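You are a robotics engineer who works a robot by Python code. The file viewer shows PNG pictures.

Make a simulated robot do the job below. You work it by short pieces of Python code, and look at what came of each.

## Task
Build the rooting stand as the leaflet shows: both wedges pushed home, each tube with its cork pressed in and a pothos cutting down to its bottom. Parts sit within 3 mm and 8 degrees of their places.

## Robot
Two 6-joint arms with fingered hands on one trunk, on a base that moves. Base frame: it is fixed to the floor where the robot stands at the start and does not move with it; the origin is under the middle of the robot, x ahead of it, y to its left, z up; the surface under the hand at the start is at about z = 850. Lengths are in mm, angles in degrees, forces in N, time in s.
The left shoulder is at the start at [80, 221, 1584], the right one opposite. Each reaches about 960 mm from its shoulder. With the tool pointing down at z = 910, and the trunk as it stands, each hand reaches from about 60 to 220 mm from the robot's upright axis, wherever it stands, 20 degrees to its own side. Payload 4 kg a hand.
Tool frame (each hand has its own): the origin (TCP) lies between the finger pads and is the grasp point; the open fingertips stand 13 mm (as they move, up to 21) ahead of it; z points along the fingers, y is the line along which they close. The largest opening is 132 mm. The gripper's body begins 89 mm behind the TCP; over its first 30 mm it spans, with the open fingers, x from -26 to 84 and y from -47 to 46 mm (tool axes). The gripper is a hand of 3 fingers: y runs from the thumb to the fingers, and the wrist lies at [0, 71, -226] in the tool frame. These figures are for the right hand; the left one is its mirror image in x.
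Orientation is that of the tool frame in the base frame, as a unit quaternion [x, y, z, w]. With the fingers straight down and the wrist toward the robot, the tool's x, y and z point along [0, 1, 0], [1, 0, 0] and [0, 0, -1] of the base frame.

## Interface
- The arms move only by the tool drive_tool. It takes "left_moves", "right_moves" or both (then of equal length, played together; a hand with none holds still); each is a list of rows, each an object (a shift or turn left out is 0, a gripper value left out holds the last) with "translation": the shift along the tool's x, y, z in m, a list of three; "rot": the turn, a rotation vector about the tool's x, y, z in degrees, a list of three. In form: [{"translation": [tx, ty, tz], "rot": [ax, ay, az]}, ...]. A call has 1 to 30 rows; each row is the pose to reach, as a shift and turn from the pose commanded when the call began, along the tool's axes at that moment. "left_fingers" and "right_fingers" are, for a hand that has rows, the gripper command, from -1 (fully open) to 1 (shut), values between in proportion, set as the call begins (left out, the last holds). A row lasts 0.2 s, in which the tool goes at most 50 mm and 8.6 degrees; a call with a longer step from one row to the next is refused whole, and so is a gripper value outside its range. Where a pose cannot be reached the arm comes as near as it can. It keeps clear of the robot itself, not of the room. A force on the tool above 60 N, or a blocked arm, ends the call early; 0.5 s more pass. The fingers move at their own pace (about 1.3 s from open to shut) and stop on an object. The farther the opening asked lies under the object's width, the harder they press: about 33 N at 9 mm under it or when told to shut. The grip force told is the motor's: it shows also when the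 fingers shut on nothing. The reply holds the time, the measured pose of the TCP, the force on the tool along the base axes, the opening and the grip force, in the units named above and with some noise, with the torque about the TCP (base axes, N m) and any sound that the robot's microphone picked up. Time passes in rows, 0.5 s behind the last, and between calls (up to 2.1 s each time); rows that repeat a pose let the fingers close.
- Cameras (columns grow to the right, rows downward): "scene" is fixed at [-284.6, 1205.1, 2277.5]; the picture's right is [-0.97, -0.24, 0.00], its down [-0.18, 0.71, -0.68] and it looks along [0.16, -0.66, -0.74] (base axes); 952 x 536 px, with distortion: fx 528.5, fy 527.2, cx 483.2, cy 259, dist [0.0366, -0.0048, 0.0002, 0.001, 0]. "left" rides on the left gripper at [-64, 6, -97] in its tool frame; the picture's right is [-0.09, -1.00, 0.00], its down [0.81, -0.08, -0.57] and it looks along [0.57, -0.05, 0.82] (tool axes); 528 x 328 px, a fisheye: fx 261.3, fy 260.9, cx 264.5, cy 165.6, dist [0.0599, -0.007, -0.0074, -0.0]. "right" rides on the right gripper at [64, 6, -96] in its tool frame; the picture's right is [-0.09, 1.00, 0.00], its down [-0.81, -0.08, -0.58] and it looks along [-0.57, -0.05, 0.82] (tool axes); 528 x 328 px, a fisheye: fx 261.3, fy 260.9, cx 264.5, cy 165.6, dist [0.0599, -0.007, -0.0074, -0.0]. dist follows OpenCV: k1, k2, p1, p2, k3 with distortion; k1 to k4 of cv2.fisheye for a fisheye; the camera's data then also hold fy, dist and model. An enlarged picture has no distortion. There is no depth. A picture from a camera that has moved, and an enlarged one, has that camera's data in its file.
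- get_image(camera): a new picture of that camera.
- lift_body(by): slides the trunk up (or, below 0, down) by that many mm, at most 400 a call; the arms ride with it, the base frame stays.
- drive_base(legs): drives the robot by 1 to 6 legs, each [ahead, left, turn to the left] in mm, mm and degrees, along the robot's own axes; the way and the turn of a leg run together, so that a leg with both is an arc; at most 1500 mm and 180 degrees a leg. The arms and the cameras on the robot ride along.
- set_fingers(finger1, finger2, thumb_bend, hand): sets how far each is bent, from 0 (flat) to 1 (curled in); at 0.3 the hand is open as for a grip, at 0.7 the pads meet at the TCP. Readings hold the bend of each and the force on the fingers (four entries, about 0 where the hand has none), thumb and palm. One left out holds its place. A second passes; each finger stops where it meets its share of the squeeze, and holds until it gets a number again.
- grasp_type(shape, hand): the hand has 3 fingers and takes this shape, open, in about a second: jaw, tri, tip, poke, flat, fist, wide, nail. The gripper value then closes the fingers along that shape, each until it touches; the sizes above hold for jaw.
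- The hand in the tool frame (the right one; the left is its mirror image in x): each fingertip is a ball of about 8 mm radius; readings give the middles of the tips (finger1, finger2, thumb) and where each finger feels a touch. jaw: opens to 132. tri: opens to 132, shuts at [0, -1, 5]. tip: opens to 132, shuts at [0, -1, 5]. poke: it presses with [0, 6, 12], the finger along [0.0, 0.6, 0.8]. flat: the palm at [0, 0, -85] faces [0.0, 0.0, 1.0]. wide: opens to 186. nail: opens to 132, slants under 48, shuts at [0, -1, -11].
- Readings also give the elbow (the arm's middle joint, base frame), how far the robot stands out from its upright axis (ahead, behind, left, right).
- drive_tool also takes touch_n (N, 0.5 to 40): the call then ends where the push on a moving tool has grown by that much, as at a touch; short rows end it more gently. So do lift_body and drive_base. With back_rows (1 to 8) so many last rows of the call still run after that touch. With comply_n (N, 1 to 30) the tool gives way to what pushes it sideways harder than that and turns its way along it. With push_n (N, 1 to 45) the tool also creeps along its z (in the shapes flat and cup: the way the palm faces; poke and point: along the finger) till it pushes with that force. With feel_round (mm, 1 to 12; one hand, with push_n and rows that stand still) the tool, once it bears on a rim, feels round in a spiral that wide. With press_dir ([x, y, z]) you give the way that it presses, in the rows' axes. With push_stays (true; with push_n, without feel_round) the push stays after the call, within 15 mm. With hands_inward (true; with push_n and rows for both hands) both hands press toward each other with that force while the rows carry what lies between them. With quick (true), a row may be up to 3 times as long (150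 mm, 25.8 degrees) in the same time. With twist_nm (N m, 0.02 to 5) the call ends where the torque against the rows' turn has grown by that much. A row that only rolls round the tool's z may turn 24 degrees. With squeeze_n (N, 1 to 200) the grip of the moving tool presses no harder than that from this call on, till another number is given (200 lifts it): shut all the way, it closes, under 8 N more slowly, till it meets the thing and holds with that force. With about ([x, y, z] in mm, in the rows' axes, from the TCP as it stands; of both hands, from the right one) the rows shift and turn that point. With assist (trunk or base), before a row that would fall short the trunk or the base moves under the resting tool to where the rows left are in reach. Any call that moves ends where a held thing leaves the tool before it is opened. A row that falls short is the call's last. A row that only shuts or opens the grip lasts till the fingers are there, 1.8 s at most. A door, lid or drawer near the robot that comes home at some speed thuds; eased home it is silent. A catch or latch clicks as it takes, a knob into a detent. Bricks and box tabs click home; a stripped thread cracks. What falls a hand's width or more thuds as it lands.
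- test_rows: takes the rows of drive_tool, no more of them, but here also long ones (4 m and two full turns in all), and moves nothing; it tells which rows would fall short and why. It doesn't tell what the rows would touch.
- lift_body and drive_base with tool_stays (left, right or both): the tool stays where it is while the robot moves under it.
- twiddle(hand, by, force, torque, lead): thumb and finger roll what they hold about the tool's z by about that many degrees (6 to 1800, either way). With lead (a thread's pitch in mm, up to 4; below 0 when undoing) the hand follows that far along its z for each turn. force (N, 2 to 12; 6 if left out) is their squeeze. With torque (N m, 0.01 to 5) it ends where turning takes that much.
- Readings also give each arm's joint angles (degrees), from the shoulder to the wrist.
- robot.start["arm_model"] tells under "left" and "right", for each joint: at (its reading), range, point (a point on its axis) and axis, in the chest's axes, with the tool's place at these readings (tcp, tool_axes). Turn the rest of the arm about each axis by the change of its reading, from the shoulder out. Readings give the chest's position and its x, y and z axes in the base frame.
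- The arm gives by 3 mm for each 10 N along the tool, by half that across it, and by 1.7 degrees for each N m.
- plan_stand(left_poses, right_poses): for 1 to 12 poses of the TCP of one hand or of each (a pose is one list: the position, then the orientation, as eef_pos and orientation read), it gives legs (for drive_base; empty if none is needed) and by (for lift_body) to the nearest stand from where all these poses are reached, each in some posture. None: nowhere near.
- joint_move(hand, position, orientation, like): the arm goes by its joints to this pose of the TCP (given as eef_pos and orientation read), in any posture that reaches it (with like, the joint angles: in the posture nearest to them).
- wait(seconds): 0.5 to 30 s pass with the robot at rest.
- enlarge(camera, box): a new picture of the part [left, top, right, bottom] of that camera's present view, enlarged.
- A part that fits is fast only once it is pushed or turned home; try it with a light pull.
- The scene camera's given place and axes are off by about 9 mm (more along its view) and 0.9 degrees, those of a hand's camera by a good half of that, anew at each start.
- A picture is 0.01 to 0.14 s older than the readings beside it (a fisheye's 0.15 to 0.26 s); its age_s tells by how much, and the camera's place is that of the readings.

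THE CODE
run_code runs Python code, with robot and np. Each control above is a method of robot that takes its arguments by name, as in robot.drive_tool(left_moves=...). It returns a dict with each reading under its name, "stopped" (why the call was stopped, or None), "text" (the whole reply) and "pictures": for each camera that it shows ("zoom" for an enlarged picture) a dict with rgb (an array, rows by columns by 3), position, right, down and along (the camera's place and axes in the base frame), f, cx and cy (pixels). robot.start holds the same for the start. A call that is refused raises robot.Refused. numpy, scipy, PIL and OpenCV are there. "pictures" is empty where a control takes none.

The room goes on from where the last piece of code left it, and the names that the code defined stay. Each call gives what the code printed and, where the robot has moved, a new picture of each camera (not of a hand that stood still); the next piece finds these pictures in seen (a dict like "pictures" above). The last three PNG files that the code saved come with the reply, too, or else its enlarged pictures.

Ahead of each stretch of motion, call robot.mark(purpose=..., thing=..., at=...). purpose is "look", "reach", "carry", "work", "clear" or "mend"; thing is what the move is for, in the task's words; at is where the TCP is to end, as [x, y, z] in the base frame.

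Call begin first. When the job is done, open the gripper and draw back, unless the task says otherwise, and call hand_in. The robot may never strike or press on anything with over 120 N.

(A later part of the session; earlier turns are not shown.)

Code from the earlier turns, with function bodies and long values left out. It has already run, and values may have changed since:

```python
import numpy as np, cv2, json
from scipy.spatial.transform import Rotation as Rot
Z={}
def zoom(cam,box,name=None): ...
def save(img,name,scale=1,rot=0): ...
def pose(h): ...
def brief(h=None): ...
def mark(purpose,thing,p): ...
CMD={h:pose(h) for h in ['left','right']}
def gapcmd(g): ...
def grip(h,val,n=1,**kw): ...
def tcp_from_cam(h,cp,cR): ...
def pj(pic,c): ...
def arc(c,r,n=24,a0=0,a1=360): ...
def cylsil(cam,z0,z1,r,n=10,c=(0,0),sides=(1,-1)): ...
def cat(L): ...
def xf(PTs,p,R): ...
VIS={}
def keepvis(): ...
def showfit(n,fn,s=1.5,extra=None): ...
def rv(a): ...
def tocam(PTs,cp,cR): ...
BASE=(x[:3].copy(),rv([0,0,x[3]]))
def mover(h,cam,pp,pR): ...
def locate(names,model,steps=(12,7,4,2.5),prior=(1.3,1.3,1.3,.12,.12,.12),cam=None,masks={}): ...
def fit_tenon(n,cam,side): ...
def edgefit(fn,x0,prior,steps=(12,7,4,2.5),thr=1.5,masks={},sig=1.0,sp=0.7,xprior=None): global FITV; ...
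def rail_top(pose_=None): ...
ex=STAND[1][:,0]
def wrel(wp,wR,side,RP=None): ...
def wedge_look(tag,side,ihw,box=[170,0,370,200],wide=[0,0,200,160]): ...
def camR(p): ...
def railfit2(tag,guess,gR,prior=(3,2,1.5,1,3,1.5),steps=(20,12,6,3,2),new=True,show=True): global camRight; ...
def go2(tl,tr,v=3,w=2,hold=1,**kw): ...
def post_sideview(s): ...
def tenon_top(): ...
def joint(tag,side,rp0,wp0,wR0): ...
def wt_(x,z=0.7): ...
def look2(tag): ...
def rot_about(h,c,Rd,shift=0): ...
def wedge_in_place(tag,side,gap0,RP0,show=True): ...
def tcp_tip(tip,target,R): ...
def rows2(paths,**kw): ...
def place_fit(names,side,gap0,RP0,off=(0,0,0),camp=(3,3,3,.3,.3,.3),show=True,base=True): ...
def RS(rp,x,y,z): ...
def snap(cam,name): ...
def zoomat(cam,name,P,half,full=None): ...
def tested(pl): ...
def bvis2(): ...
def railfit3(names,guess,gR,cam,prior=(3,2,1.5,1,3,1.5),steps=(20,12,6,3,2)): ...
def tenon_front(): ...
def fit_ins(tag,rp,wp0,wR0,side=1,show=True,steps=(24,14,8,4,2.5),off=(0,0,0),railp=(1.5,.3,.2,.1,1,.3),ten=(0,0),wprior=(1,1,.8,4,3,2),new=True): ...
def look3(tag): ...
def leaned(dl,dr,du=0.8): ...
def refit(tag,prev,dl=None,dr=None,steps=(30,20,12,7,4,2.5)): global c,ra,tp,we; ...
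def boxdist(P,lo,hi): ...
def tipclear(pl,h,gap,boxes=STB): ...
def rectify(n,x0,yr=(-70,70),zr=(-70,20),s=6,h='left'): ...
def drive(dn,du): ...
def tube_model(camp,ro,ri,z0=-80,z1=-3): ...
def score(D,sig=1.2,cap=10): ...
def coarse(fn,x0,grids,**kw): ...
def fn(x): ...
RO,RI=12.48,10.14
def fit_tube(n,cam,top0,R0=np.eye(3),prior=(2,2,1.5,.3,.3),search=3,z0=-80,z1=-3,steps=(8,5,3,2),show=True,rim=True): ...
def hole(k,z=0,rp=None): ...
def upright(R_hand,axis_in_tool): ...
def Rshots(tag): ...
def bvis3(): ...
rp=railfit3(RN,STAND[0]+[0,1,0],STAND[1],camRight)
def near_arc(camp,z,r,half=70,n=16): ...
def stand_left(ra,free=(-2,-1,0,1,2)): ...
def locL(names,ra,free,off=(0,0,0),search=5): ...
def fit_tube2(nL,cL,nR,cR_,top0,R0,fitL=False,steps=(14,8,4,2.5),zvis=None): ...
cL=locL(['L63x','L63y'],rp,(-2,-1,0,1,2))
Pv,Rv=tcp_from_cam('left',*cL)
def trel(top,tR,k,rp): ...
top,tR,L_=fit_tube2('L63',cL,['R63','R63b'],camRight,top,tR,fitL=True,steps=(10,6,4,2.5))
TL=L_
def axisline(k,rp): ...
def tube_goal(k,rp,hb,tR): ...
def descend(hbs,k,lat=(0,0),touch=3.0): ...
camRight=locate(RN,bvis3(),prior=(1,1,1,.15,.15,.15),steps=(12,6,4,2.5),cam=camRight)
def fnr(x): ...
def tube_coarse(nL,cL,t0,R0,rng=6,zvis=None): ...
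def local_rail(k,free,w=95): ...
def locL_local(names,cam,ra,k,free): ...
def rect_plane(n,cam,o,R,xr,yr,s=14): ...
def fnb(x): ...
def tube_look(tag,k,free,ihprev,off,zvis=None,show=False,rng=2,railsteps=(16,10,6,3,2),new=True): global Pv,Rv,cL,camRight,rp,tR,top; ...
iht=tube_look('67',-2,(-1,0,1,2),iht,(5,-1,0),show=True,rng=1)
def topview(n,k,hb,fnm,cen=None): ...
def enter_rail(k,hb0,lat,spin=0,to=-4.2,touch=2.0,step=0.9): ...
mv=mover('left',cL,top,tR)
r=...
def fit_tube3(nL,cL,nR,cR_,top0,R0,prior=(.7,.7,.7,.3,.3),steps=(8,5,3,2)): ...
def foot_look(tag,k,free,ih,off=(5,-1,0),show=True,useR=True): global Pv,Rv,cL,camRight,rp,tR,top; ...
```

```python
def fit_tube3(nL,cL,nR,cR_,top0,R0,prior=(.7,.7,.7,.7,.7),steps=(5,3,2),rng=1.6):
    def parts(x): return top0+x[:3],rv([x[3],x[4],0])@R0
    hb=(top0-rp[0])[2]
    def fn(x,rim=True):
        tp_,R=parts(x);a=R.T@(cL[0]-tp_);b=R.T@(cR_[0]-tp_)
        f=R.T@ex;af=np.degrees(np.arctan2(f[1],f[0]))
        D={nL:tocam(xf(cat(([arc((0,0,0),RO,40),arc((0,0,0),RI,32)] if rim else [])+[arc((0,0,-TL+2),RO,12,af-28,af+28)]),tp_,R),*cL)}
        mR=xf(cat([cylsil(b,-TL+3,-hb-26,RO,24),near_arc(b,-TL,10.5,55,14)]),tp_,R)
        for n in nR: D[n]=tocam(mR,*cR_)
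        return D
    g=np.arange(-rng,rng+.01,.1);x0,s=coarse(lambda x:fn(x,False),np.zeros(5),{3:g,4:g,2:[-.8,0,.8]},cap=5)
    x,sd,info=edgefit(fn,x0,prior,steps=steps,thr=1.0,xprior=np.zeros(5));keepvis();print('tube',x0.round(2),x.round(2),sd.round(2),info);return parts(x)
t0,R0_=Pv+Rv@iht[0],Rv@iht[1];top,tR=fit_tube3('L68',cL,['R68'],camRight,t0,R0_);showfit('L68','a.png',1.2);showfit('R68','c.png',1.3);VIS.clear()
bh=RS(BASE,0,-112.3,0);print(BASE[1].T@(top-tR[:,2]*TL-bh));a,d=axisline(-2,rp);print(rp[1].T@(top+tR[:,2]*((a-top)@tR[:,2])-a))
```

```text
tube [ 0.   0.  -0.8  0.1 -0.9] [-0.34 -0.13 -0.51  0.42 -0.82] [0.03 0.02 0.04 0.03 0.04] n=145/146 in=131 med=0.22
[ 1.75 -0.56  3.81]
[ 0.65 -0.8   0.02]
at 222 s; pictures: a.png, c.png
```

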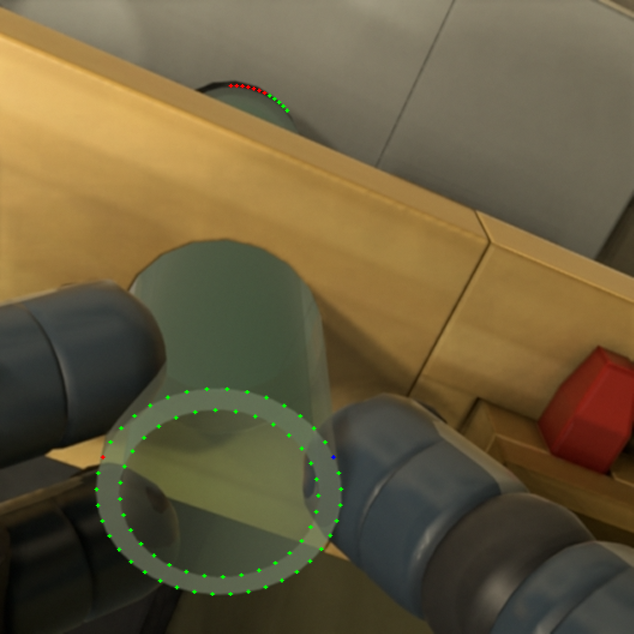

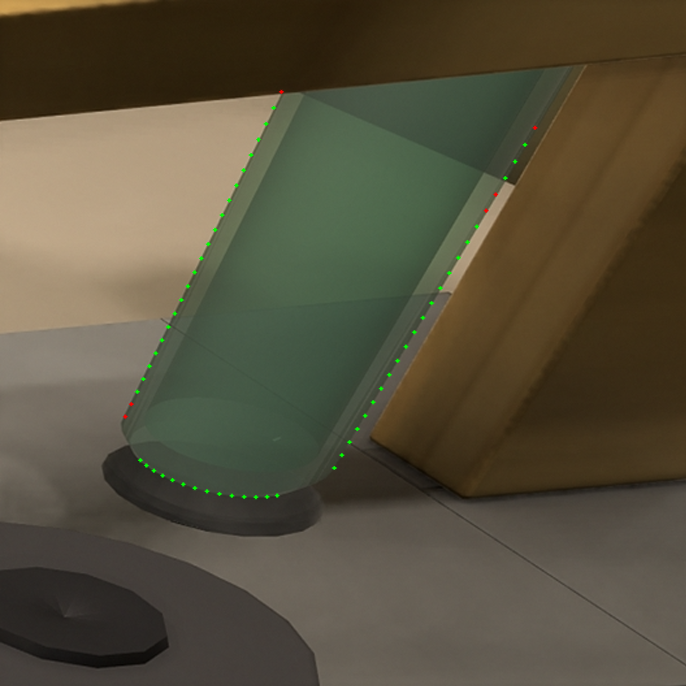

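```python
def seat(foot,lat,depth=14,step=0.95,touch=2.0):
    p0,R0=CMD['left'];n=int(np.ceil((foot[2]+depth)/step));W=[]
    for i in range(1,n+1):
        fl=min(1,i/2);W.append((p0+np.array([lat[0]*fl,lat[1]*fl,-step*i]),R0))
    b=pose('left')[0];r=rows2({'left':W},touch_n=touch);brief('left');d=pose('left')[0]-b
    if r['stopped']: CMD['left']=(p0+[lat[0],lat[1],d[2]],R0)
    print('went',d.round(2),'foot z',round(foot[2]+d[2],1));return r
r=seat([1.5,-.4,3.8],(-1.35,0.45))
Z['R69']=zoom('right',[400,30,528,158]);save(Z['R69'],'c.png',1.3);zoomat('right','R69z',bh+[0,0,10],22);save(Z['R69z'],'b.png',1.2)
Z['L69']=zoom('left',[170,60,370,260]);save(Z['L69'],'a.png',1.3)
```

```text
>> ["stopped in row 12 (left hand): the force on the tool changed by as much as was asked; the commanded pose now lies on the row's line, as far along as the tool got"]
left t224.7 p [ 582.18 -132.03  977.1 ] y [-0.32  0.95 -0.03] z [ 0.05 -0.01 -1.  ] F [-0.57  0.29  0.2 ] gap 16.8 gf 18.2 q [-56.7  37.   63.4   9.2 -59.7 162.3]
went [-0.12 -0.94 -8.3 ] foot z -4.5
at 225 s; pictures: scene, left, c.png, b.png, a.png
```

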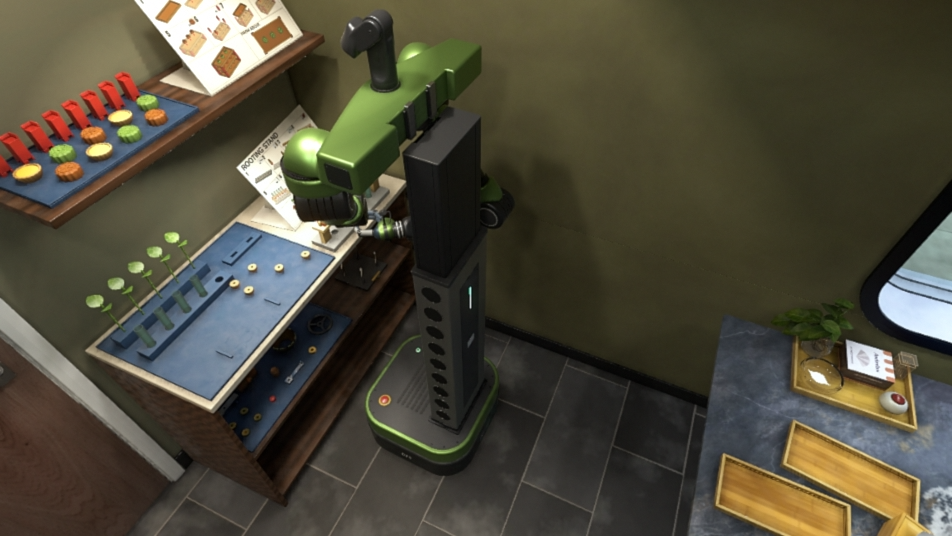

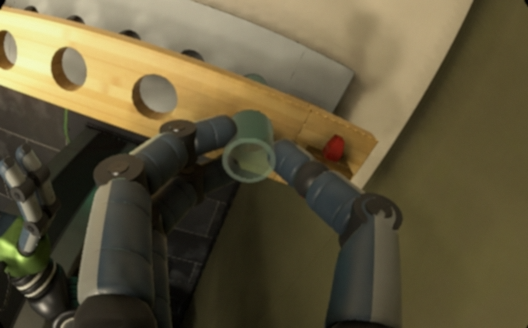

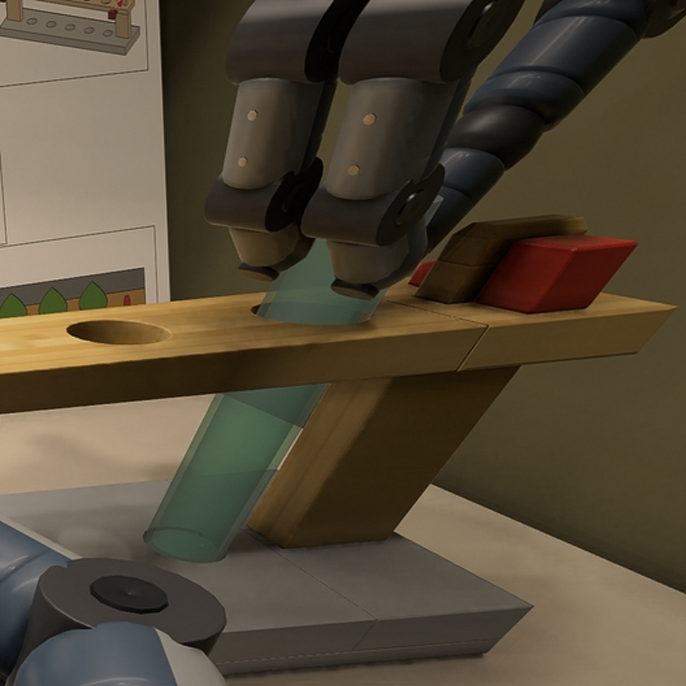

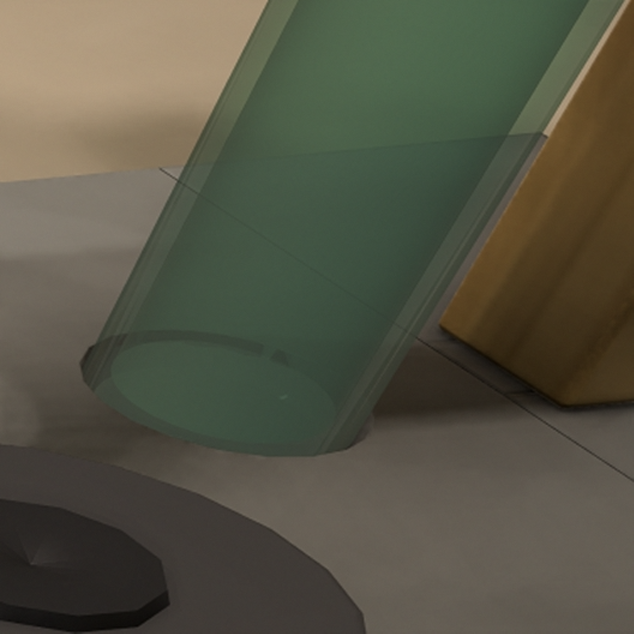

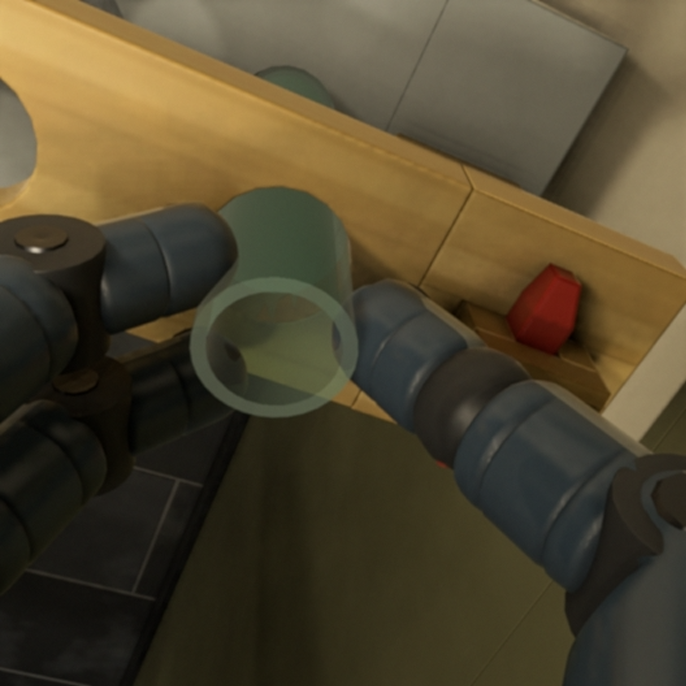

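```python
RN=Rshots('69');camRight=locate(RN,bvis3(),prior=(1,1,1,.15,.15,.15),steps=(12,6,4,2.5),cam=camRight);rp69=railfit3(RN,*rp,camRight,steps=(16,10,6,3,2));VIS.clear()
zoomat('right','R69h',RS(BASE,0,56.15,0),20);im=Z['R69h']['rgb'].astype(float);im=np.clip((im/255)**0.6*300,0,255).astype(np.uint8).copy()
for d_,col in [(0,(255,0,255)),(-4,(255,0,0)),(-8,(0,255,0)),(-12,(0,255,255))]:
    for u,v in pj(Z['R69h'],tocam(xf(arc((0,56.15,d_),13.05,14,-70,70),*BASE),*camRight)[0]): cv2.circle(im,(int(u*16),int(v*16)),24,col,-1,cv2.LINE_AA,4)
save(im,'a.png',1.4)
Z['L69x']=zoom('left',[0,0,200,130]);Z['L69y']=zoom('left',[170,10,350,150]);Z['L69z']=zoom('left',[328,40,528,240]);Z['L69']=zoom('left',[205,60,335,190])
cL=locL(['L69x','L69y','L69z'],rp69,(-1,0,1,2),off=(5,0,0));VIS.clear();Pv,Rv=tcp_from_cam('left',*cL)
def fit_rim(n,cam,t0,R0=np.eye(3),r=(RO,RI),search=2):
    def fn(x): return {n:tocam(xf(cat([arc((0,0,0),r_,36) for r_ in r]),t0+x,R0),*cam)}
    g=np.arange(-search,search+.1,.5);x0,s=coarse(fn,np.zeros(3),{0:g,1:g,2:[-2,-1,0,1,2]});x,sd,info=edgefit(fn,x0,[2,2,2],steps=(5,3,2));keepvis();print('rim',info);return t0+x
t=fit_rim('L69',cL,Pv+Rv@iht[0]);print('top rel rail hole',rp69[1].T@(t-hole(-2,0,rp69)),'rel base hole',BASE[1].T@(t-bh),'foot z',(t-bh)[2]-TL);VIS.clear()
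```

```text
cam [-0.18  0.02 -0.01  0.    0.   -0.  ] [0.25 0.38 0.4  0.05 0.07 0.07] n=133/312 in=125 med=0.11
rail [582.86 -16.05 950.63] [ 0.12 -0.26  0.03] n=253/580 in=238 med=0.34
camL [ 4.47 -0.13 -0.71] [0.02 0.2  0.1 ] [0.09 0.12 0.06] n=294/1074 in=271 med=0.23
rim n=70/72 in=67 med=0.47
top rel rail hole [-1.31 -0.74 28.72] rel base hole [ -2.39  -0.2  110.7 ] foot z -5.460453244828173
at 225 s; pictures: a.png
```

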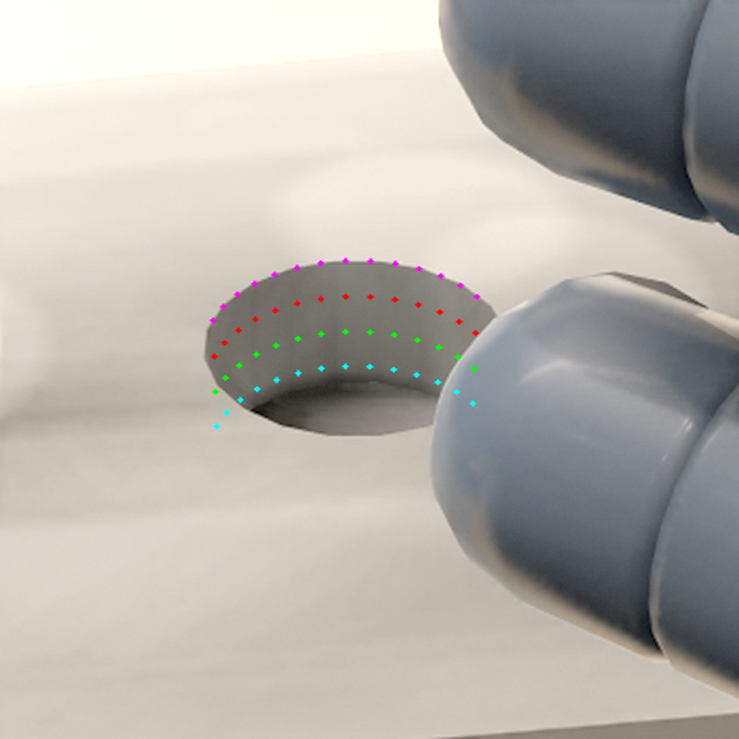

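```python
p0,R0=CMD['left']
r=rows2({'left':[(p0+np.array(d),R0) for d in [(1.0,.4,-.3),(1.7,.7,-1.3),(1.7,.7,-2.6),(1.7,.7,-3.9),(1.7,.7,-5.2),(1.7,.7,-5.2)]]},touch_n=3.5);brief('left')
mark('clear','tube 1',pose('left')[0]+[0,0,25])
r=grip('left',gapcmd(24),n=2)
Z['L70']=zoom('left',[205,60,335,190]);Z['L70x']=zoom('left',[0,0,200,130]);Z['L70y']=zoom('left',[170,10,350,150]);Z['L70z']=zoom('left',[328,40,528,240])
Z['R70']=zoom('right',[400,30,528,158]);save(Z['R70'],'c.png',1.3)
cL=locL(['L70x','L70y','L70z'],rp,(-1,0,1,2),off=(5,0,0));VIS.clear();Pv,Rv=tcp_from_cam('left',*cL)
t=fit_rim('L70',cL,hole(-2,20.5,rp));print('top rel rail hole',rp[1].T@(t-hole(-2,0,rp)),'foot z',(t-bh)[2]-TL,'in tool',Rv.T@(t-Pv));showfit('L70','a.png',1.2);VIS.clear()
```

```text
>> ["stopped in row 5 (left hand): the force on the tool changed by as much as was asked; the commanded pose now lies on the row's line, as far along as the tool got"]
left t226.2 p [ 582.67 -130.91  978.4 ] y [-0.32  0.95 -0.03] z [ 0.05 -0.01 -1.  ] F [-0.92  0.53  1.  ] gap 17.1 gf 17.5 q [-56.5  37.   63.4   9.4 -59.7 162.1]
left t227.7 p [ 581.36 -130.46  975.5 ] y [-0.31  0.95 -0.03] z [ 0.05 -0.01 -1.  ] F [ 0.69  0.65 -0.3 ] gap 23.8 gf 0.0 q [-56.5  36.9  63.5   9.4 -59.7 162. ]
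   tips [[-12.6, 17.8, 5.1], [12.0, 19.1, 4.8], [-0.3, -20.2, 4.1]] ff [0.0, 0.1, 0.0, 0.1, 0.0, 0.1] []
camL [ 5.98 -1.71  0.51] [0.02 0.48 0.2 ] [0.09 0.12 0.07] n=298/1074 in=265 med=0.27
rim n=24/72 in=17 med=0.60
top rel rail hole [-2.18 -0.55 20.26] foot z -13.936734051374415 in tool [1.41 1.29 3.79]
at 228 s; pictures: scene, left, c.png, a.png
```

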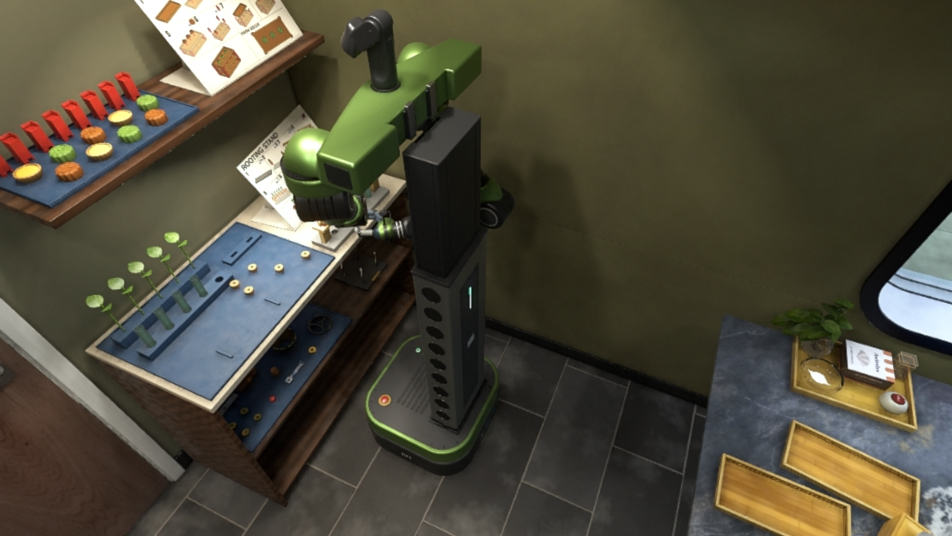

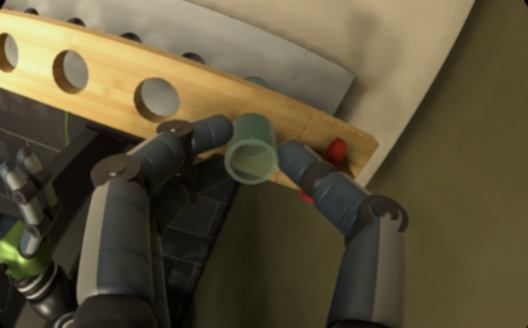

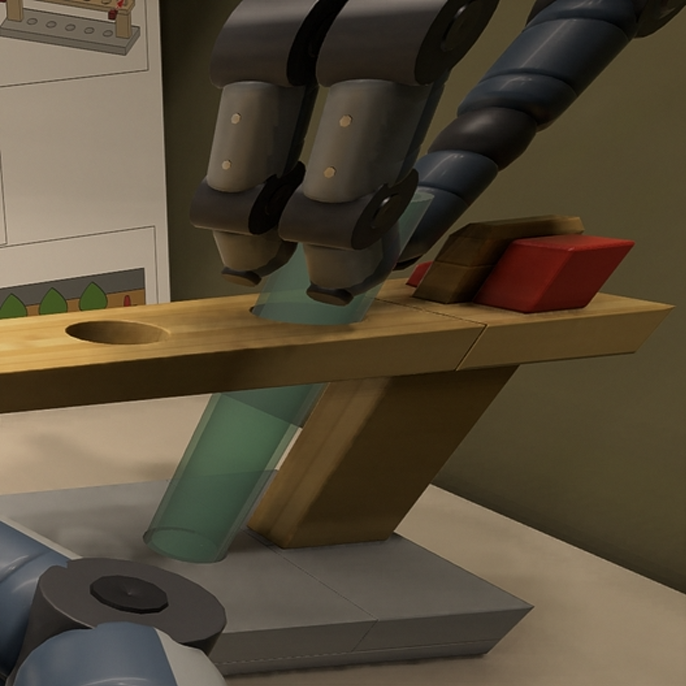

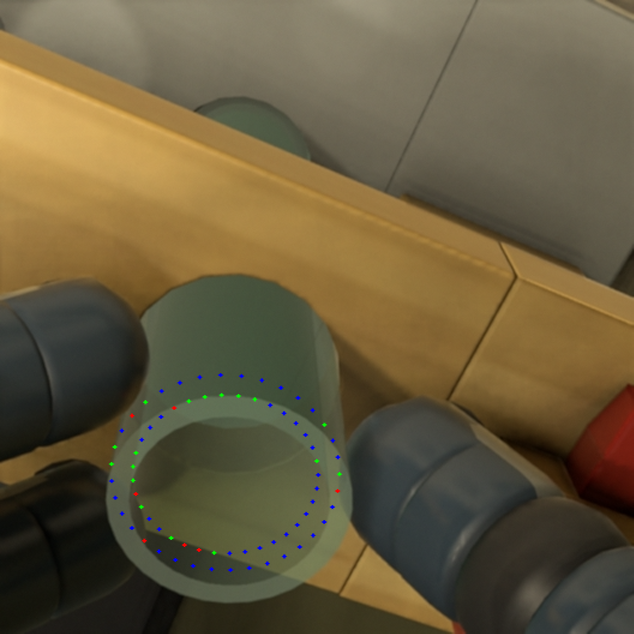

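```python
t=fit_rim('L70',cL,hole(-2,28.5,rp));print('top rel rail hole',rp[1].T@(t-hole(-2,0,rp)),'foot z',(t-bh)[2]-TL,'in tool',Rv.T@(t-Pv));VIS.clear()
zoomat('right','R70z',bh+[0,0,3],16);save(np.clip((Z['R70z']['rgb']/255.)**0.7*300,0,255).astype(np.uint8),'c.png',1.3)
Z['Rl1']=zoom('right',[205,0,335,60]);save(Z['Rl1'],'a.png',1.6)
Z['Rl2']=zoom('right',[270,0,400,60]);save(Z['Rl2'],'b.png',1.6)
print([k for k in Z if not k[-1].isdigit()][:60])
```

```text
rim n=71/72 in=70 med=0.24
top rel rail hole [ 0.41 -0.04 29.91] foot z -4.297724683915945 in tool [-1.61  0.72 -5.73]
['lf_above', 'lf_fin', 'lf_c', 'L_post', 'L_wedge', 'L_cork', 'S_wedge', 'S_post', 'S_tubes', 'lf_d', 'S_shelf', 'R_base', 'L_tubes', 'L_rail', 'R_near', 'R_wide', 'L_E', 'S_base', 'L1_post', 'R1_base', 'L1_base', 'L2_post', 'R2_base', 'R3_base', 'L3_post', 'R3_m', 'L4_post', 'L4_f', 'L4_t', 'L7w', 'L9w', 'L11w', 'L12w', 'L14e', 'L14w', 'L16e', 'R16l', 'R16r', 'R16m', 'R17l', 'R17r', 'R17m', 'R18l', 'R18r', 'R18m', 'L19b', 'L24w', 'R24l', 'R24r', 'R24m', 'L25w', 'R25l', 'R25r', 'R25m', 'L26w', 'R26l', 'R26r', 'R26m', 'L27w', 'R27l']
at 228 s; pictures: c.png, a.png, b.png
```

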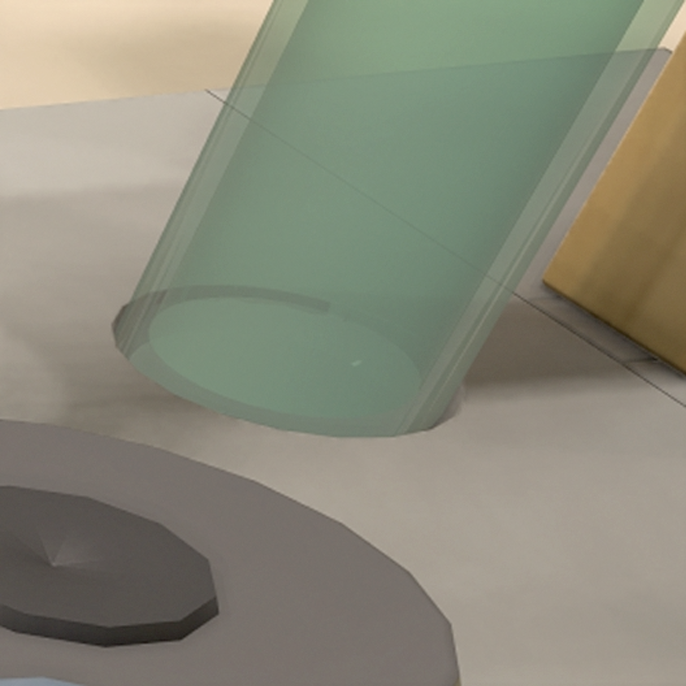

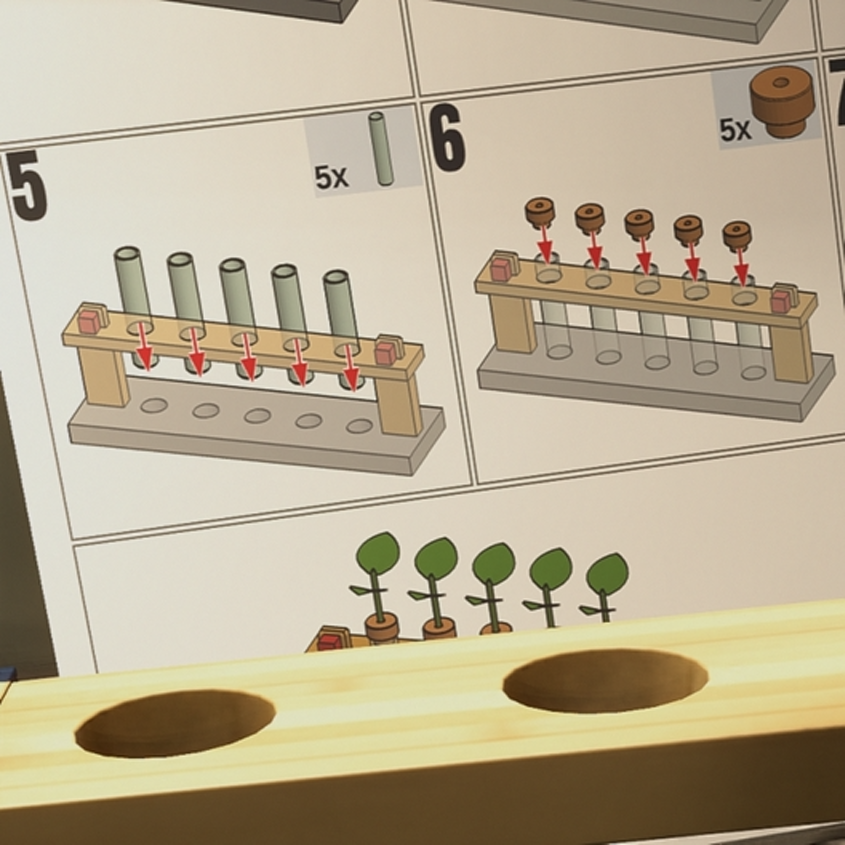

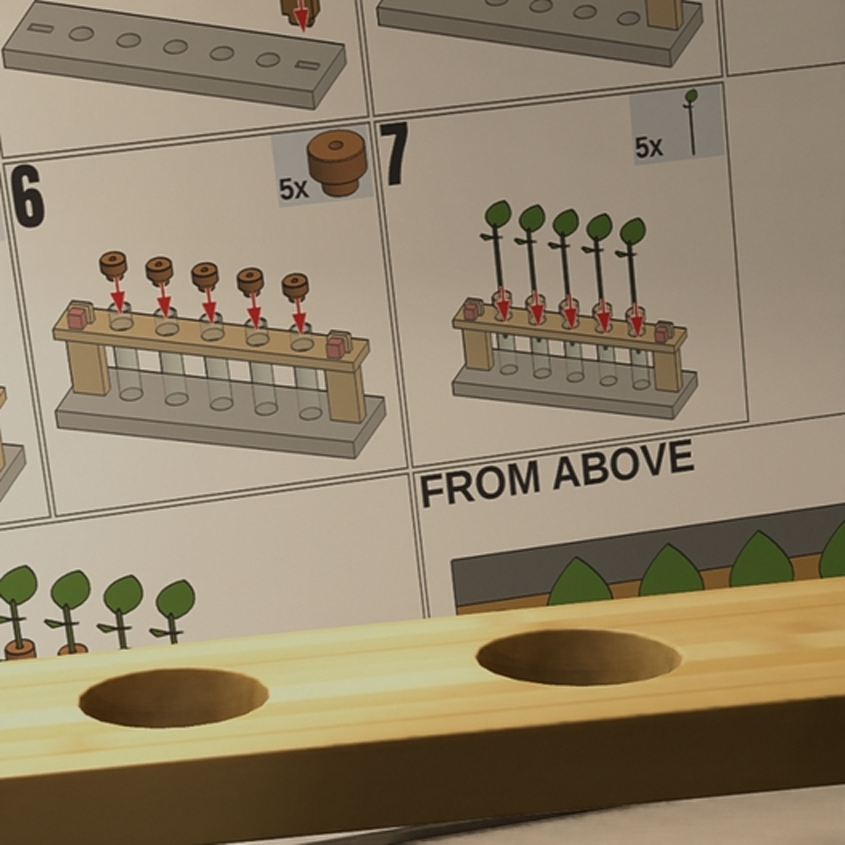

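```python
want=np.array([-1.2,2.2,-2.0]);d=(t-Rv@want)-Pv;print(d)
mark('mend','tube 1: centre its foot',pose('left')[0]+d)
p0,R0=CMD['left']
r=rows2({'left':[(p0+d*.6,R0),(p0+d,R0),(p0+d,R0)]});r=grip('left',1,n=4,squeeze_n=16)
def foot2(tag,k,free,t0,R0_,off=(5,-1,0),show=True,rng=1.2,half=26):
    global cL,top,tR,Pv,Rv,rp,camRight
    Z['L'+tag]=zoom('left',[205,60,335,190]);Z['L%sx'%tag]=zoom('left',[0,0,200,130]);Z['L%sy'%tag]=zoom('left',[170,10,350,150]);Z['L%sz'%tag]=zoom('left',[328,40,528,240]);RN=Rshots(tag)
    camRight=locate(RN,bvis3(),prior=(1,1,1,.15,.15,.15),steps=(12,6,4,2.5),cam=camRight);rp=railfit3(RN,*rp,camRight,steps=(16,10,6,3,2));VIS.clear()
    cL=locL(['L%sx'%tag,'L%sy'%tag,'L%sz'%tag],rp,free,off=off);VIS.clear();Pv,Rv=tcp_from_cam('left',*cL);bh=RS(BASE,0,56.15*k,0)
    zoomat('right','R'+tag,bh+[0,0,16],half);zoomat('left','L%sf'%tag,bh+[10,0,0],22)
    return bh
bh=foot2('71',-2,(-1,0,1,2),None,None)
t=fit_rim('L71',cL,Pv+Rv@(want+[-.5,0,-1.5]));VIS.clear();print('top rel rail hole',rp[1].T@(t-hole(-2,0,rp)),'foot z',(t-bh)[2]-TL,'in tool',Rv.T@(t-Pv))
save(np.clip((Z['R71']['rgb']/255.)**0.7*300,0,255).astype(np.uint8),'c.png',1.3);save(np.clip((Z['L71f']['rgb']/255.)**0.7*300,0,255).astype(np.uint8),'a.png',1.3)
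```

```text
[ 0.69 -1.23  3.78]
left t229.8 p [ 582.28 -131.5   980.8 ] y [-0.32  0.95 -0.03] z [ 0.05 -0.01 -1.  ] F [-0.12  0.08  0.4 ] gap 19.1 gf 16.0 q [-56.5  37.3  63.6   9.3 -60.1 162.1]
   tips [[-12.3, 16.8, 5.0], [12.2, 15.3, 4.8], [-0.7, -15.5, 2.7]] ff [7.7, 7.5, 0.0, 0.0, 13.7, 0.0] [('left_touch', [[-8.7, 12.1, 4.9], [8.0, 13.8, 4.8], [-0.9, -9.4, 2.5]])]
cam [ 0.17 -0.15  0.07  0.01  0.01  0.  ] [0.25 0.38 0.4  0.06 0.07 0.07] n=135/312 in=130 med=0.12
rail [583.18 -16.34 950.64] [0.12 0.17 0.09] n=242/580 in=226 med=0.32
camL [ 5.09 -1.02 -0.25] [0.05 0.15 0.16] [0.09 0.11 0.06] n=310/1074 in=288 med=0.24
rim n=67/72 in=65 med=0.40
top rel rail hole [-1.21 -0.   29.15] foot z -5.009620804657985 in tool [-0.13  2.41 -1.38]
at 230 s; pictures: scene, left, c.png, a.png
```

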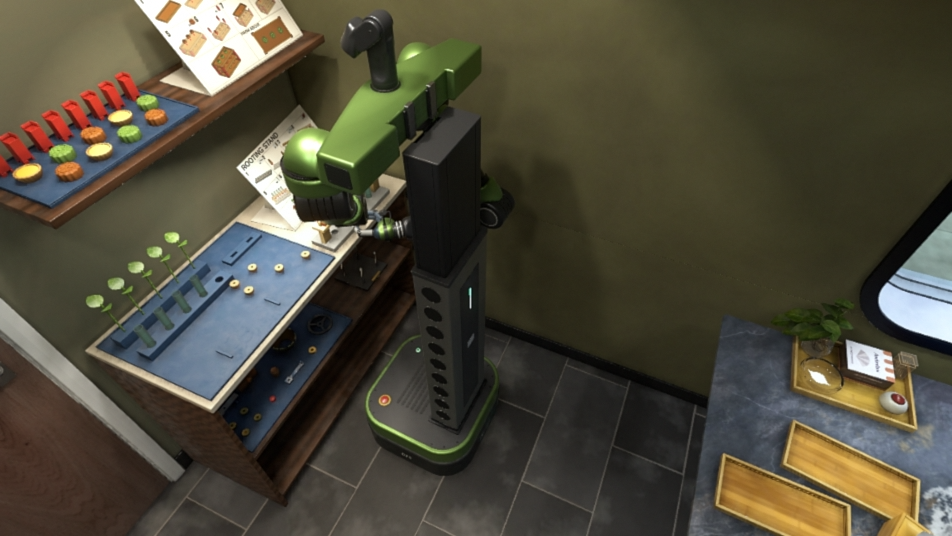

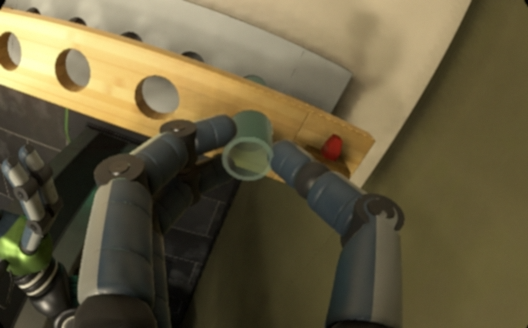

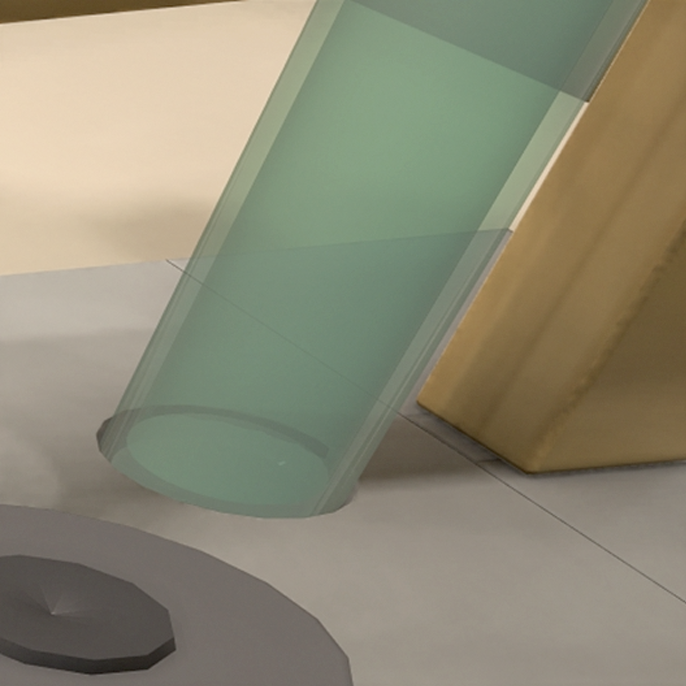

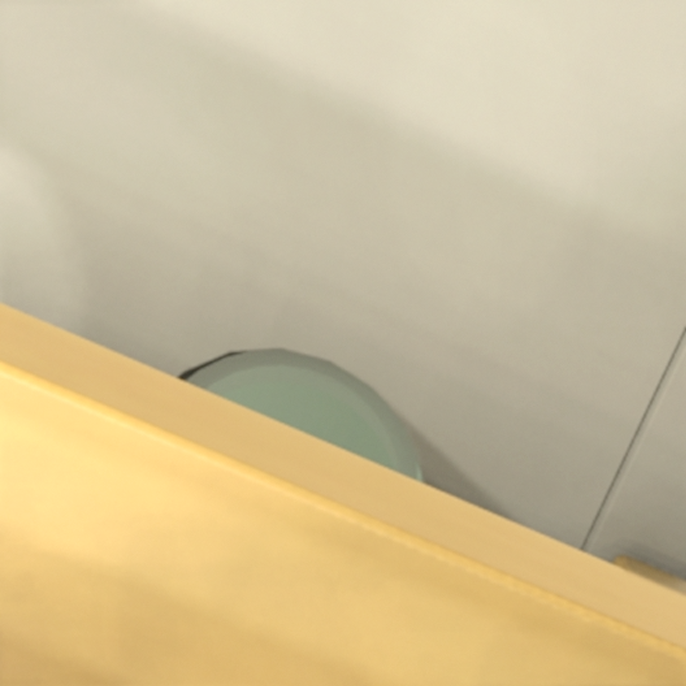

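```python
brief()
def fit_foot(tag,k,t0,f0,show=True):
    """tube from its top t0 to its foot f0; the foot may be inside the base's hole"""
    bh=RS(BASE,0,56.15*k,0)
    def parts(x):
        tp_=t0+x[:3];f=f0+[x[3],x[4],0];d=tp_-f;d/=np.linalg.norm(d);return tp_,rv(np.degrees(np.cross([0,0,1.],d)))
    cR2=camRight
    def fh(x): return {'R'+tag:tocam(xf(cat([arc((0,56.15*k,0),13.05,40)]),*BASE),cR2[0]+x,cR2[1])}
    xh,sd,info=edgefit(fh,np.zeros(3),[.3,.3,.3],steps=(4,3,2),thr=1.0);keepvis();print('hole in right view',xh.round(2),info);cR2=(cR2[0]+xh,cR2[1])
    def fn(x):
        tp_,R=parts(x);b=R.T@(cR2[0]-tp_);zf=(tp_-bh)[2]
        D={'L'+tag:tocam(xf(cat([arc((0,0,0),RO,40),arc((0,0,0),RI,32)]),tp_,R),*cL)}
        D['R'+tag]=tocam(xf(cat([cylsil(b,-min(zf,TL-2)+4,-zf+45,RO,24),arc((0,0,-TL+4.1),RI,36)]),tp_,R),*cR2)
        return D
    g=np.arange(-1,1.01,.2);x0,s=coarse(fn,np.zeros(5),{3:g,4:g},cap=5)
    x,sd,info=edgefit(fn,x0,[.7,.7,.7,.7,.7],steps=(5,3,2),thr=.8,xprior=np.zeros(5));keepvis();tp_,R=parts(x)
    if show: showfit('R'+tag,'c.png',1.4)
    VIS.clear();foot=BASE[1].T@(tp_-R[:,2]*TL-bh);print(info,'sd',sd.round(2),'foot',foot.round(2),'top rel rail hole',(rp[1].T@(tp_-hole(k,0,rp))).round(2));return tp_,R,foot
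top,tR,foot=fit_foot('71',-2,t,bh+[0,0,-4.6])
```

```text
left t229.8 p [ 582.28 -131.5   980.8 ] y [-0.32  0.95 -0.03] z [ 0.05 -0.01 -1.  ] F [-0.12  0.08  0.4 ] gap 19.1 gf 16.0 q [-56.5  37.3  63.6   9.3 -60.1 162.1]
right t229.8 p [483.23  65.3  945.9 ] y [-0. -1.  0.] z [ 1.   -0.   -0.06] F [ 0.   -0.51 -0.7 ] gap 35.1 gf 0.1 q [  2.  -45.1 105.7 115.9 -47.8 -36.1]
hole in right view [ 0.17 -0.26 -0.04] n=39/40 in=35 med=0.40
n=150/156 in=135 med=0.26 sd [0.04 0.02 0.06 0.1  0.09] foot [ 0.92 -1.11 -4.56] top rel rail hole [-0.99  0.09 29.57]
at 230 s; pictures: c.png
```

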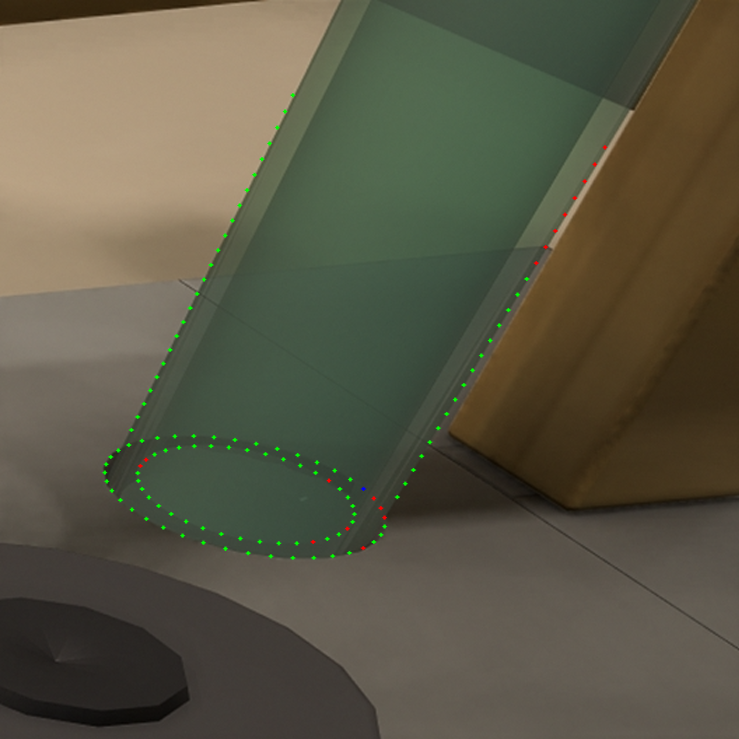

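```python
p0,R0=CMD['left']
r=rows2({'left':[(p0+np.array(d),R0) for d in [(0,0,1.6),(-.45,.65,1.7),(-.45,.65,1.7),(-.45,.65,1.7)]]});brief('left')
ih=(Rv.T@(top-Pv),Rv.T@tR)
bh=foot2('72',-2,(-1,0,1,2),None,None)
t=fit_rim('L72',cL,Pv+Rv@ih[0],search=1);VIS.clear()
top,tR,foot=fit_foot('72',-2,t,bh+[0,0,(t-bh)[2]-TL])
save(np.clip((Z['L72f']['rgb']/255.)**0.7*300,0,255).astype(np.uint8),'a.png',1.3)
print('along well-seen',foot[:2]@[.72,.69],'depth',foot[:2]@[.69,-.72])
```

```text
left t231.0 p [ 583.44 -132.7   981.9 ] y [-0.32  0.95 -0.03] z [ 0.05 -0.01 -1.  ] F [0.12 0.43 1.  ] gap 19.3 gf 15.6 q [-56.5  37.2  64.    9.3 -60.4 162.2]
cam [-0.06  0.07  0.05 -0.   -0.01  0.01] [0.25 0.38 0.4  0.06 0.07 0.07] n=132/312 in=124 med=0.13
rail [583.33 -16.3  950.61] [0.13 0.15 0.13] n=242/580 in=227 med=0.32
camL [ 6.51 -0.46  0.15] [0.01 0.27 0.09] [0.09 0.11 0.07] n=316/1074 in=288 med=0.26
rim n=67/72 in=63 med=0.47
hole in right view [ 0.05 -0.25 -0.04] n=40/40 in=27 med=0.42
n=131/156 in=122 med=0.32 sd [0.04 0.02 0.07 0.1  0.09] foot [ 0.39 -0.75 -2.99] top rel rail hole [-0.39  0.95 31.21]
along well-seen -0.2394852930064901 depth 0.8111065775101413
at 231 s; pictures: scene, c.png, a.png
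```

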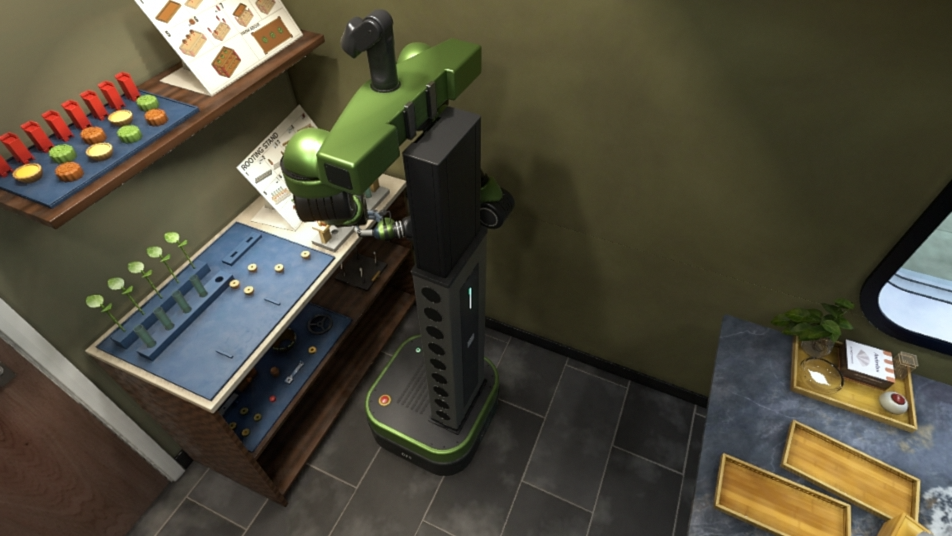

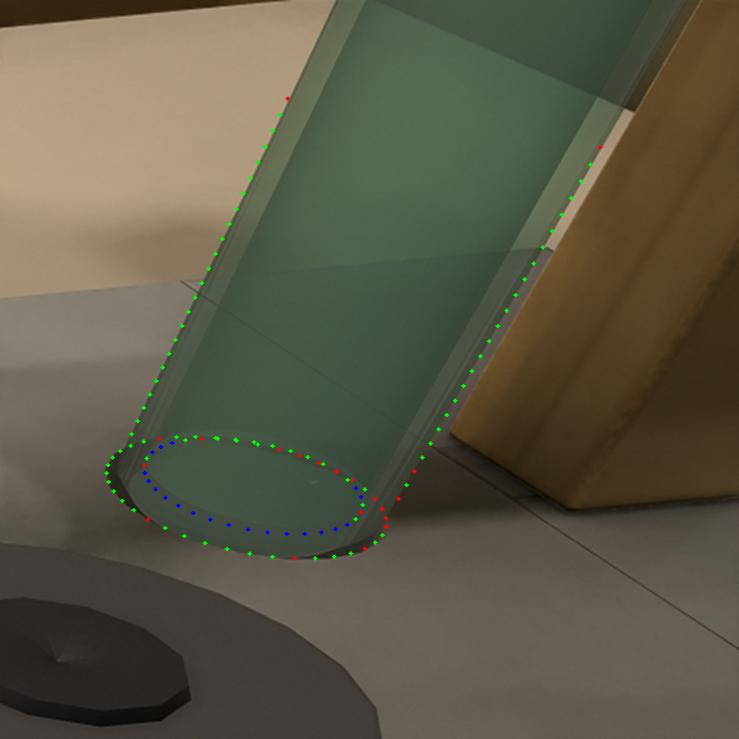

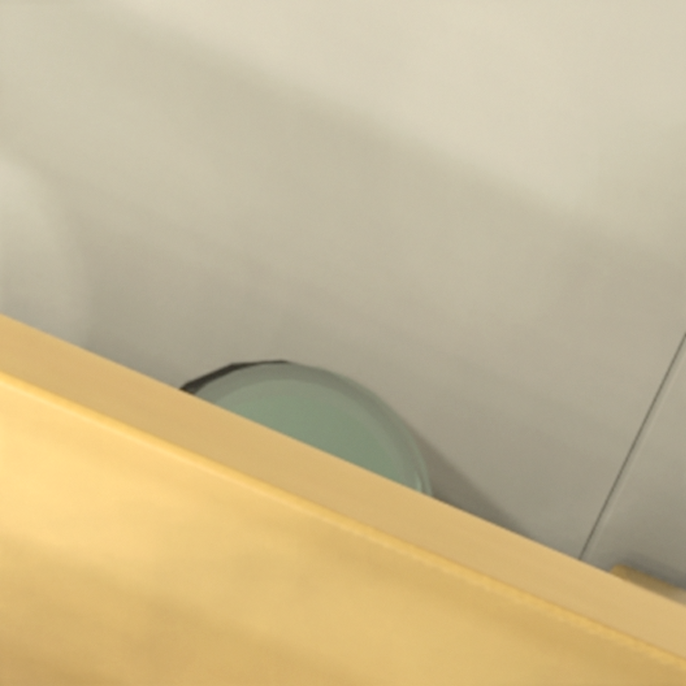

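```python
mv=mover('left',cL,top,tR);P_,R_=mv(*tube_goal(-2,rp,-82-2.6,tR));print((P_-CMD['left'][0]).round(2),np.degrees(Rot.from_matrix(R_@CMD['left'][1].T).as_rotvec()).round(2))
ih=(Rv.T@(top-Pv),Rv.T@tR)
r=rows2({'left':[(P_,R_)]*4});brief('left')
bh=foot2('73',-2,(-1,0,1,2),None,None)
t=fit_rim('L73',cL,Pv+Rv@ih[0],search=1);VIS.clear()
top,tR,foot=fit_foot('73',-2,t,bh+[0,0,(t-bh)[2]-TL])
save(np.clip((Z['L73f']['rgb']/255.)**0.7*300,0,255).astype(np.uint8),'a.png',1.3);save(np.clip((Z['R73']['rgb']/255.)**0.7*300,0,255).astype(np.uint8),'b.png',1.4)
print('along well-seen',foot[:2]@[.72,.69],'depth',foot[:2]@[.69,-.72])
```

```text
[ 0.21 -0.72  0.31] [0.73 0.3  0.  ]
left t231.8 p [ 583.34 -133.23  982.1 ] y [-0.31  0.95 -0.01] z [ 0.05  0.   -1.  ] F [-0.31  0.04  0.2 ] gap 19.3 gf 16.0 q [-56.5  37.7  63.2   9.1 -60.8 162.3]
cam [ 0.12 -0.12 -0.02  0.01  0.01 -0.  ] [0.25 0.38 0.4  0.06 0.07 0.07] n=134/312 in=124 med=0.14
rail [583.24 -16.32 950.63] [0.12 0.15 0.11] n=243/580 in=233 med=0.33
camL [ 5.78  0.62 -0.16] [-0.02  0.22  0.16] [0.09 0.1  0.06] n=324/1074 in=297 med=0.22
rim n=66/72 in=64 med=0.43
hole in right view [ 0.13 -0.23  0.03] n=39/40 in=28 med=0.56
n=128/156 in=124 med=0.28 sd [0.04 0.02 0.07 0.1  0.09] foot [ 0.27 -0.58 -2.77] top rel rail hole [-0.79  0.32 31.4 ]
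along well-seen -0.20505215503490323 depth 0.5982406688418614
at 232 s; pictures: scene, c.png, a.png, b.png
```

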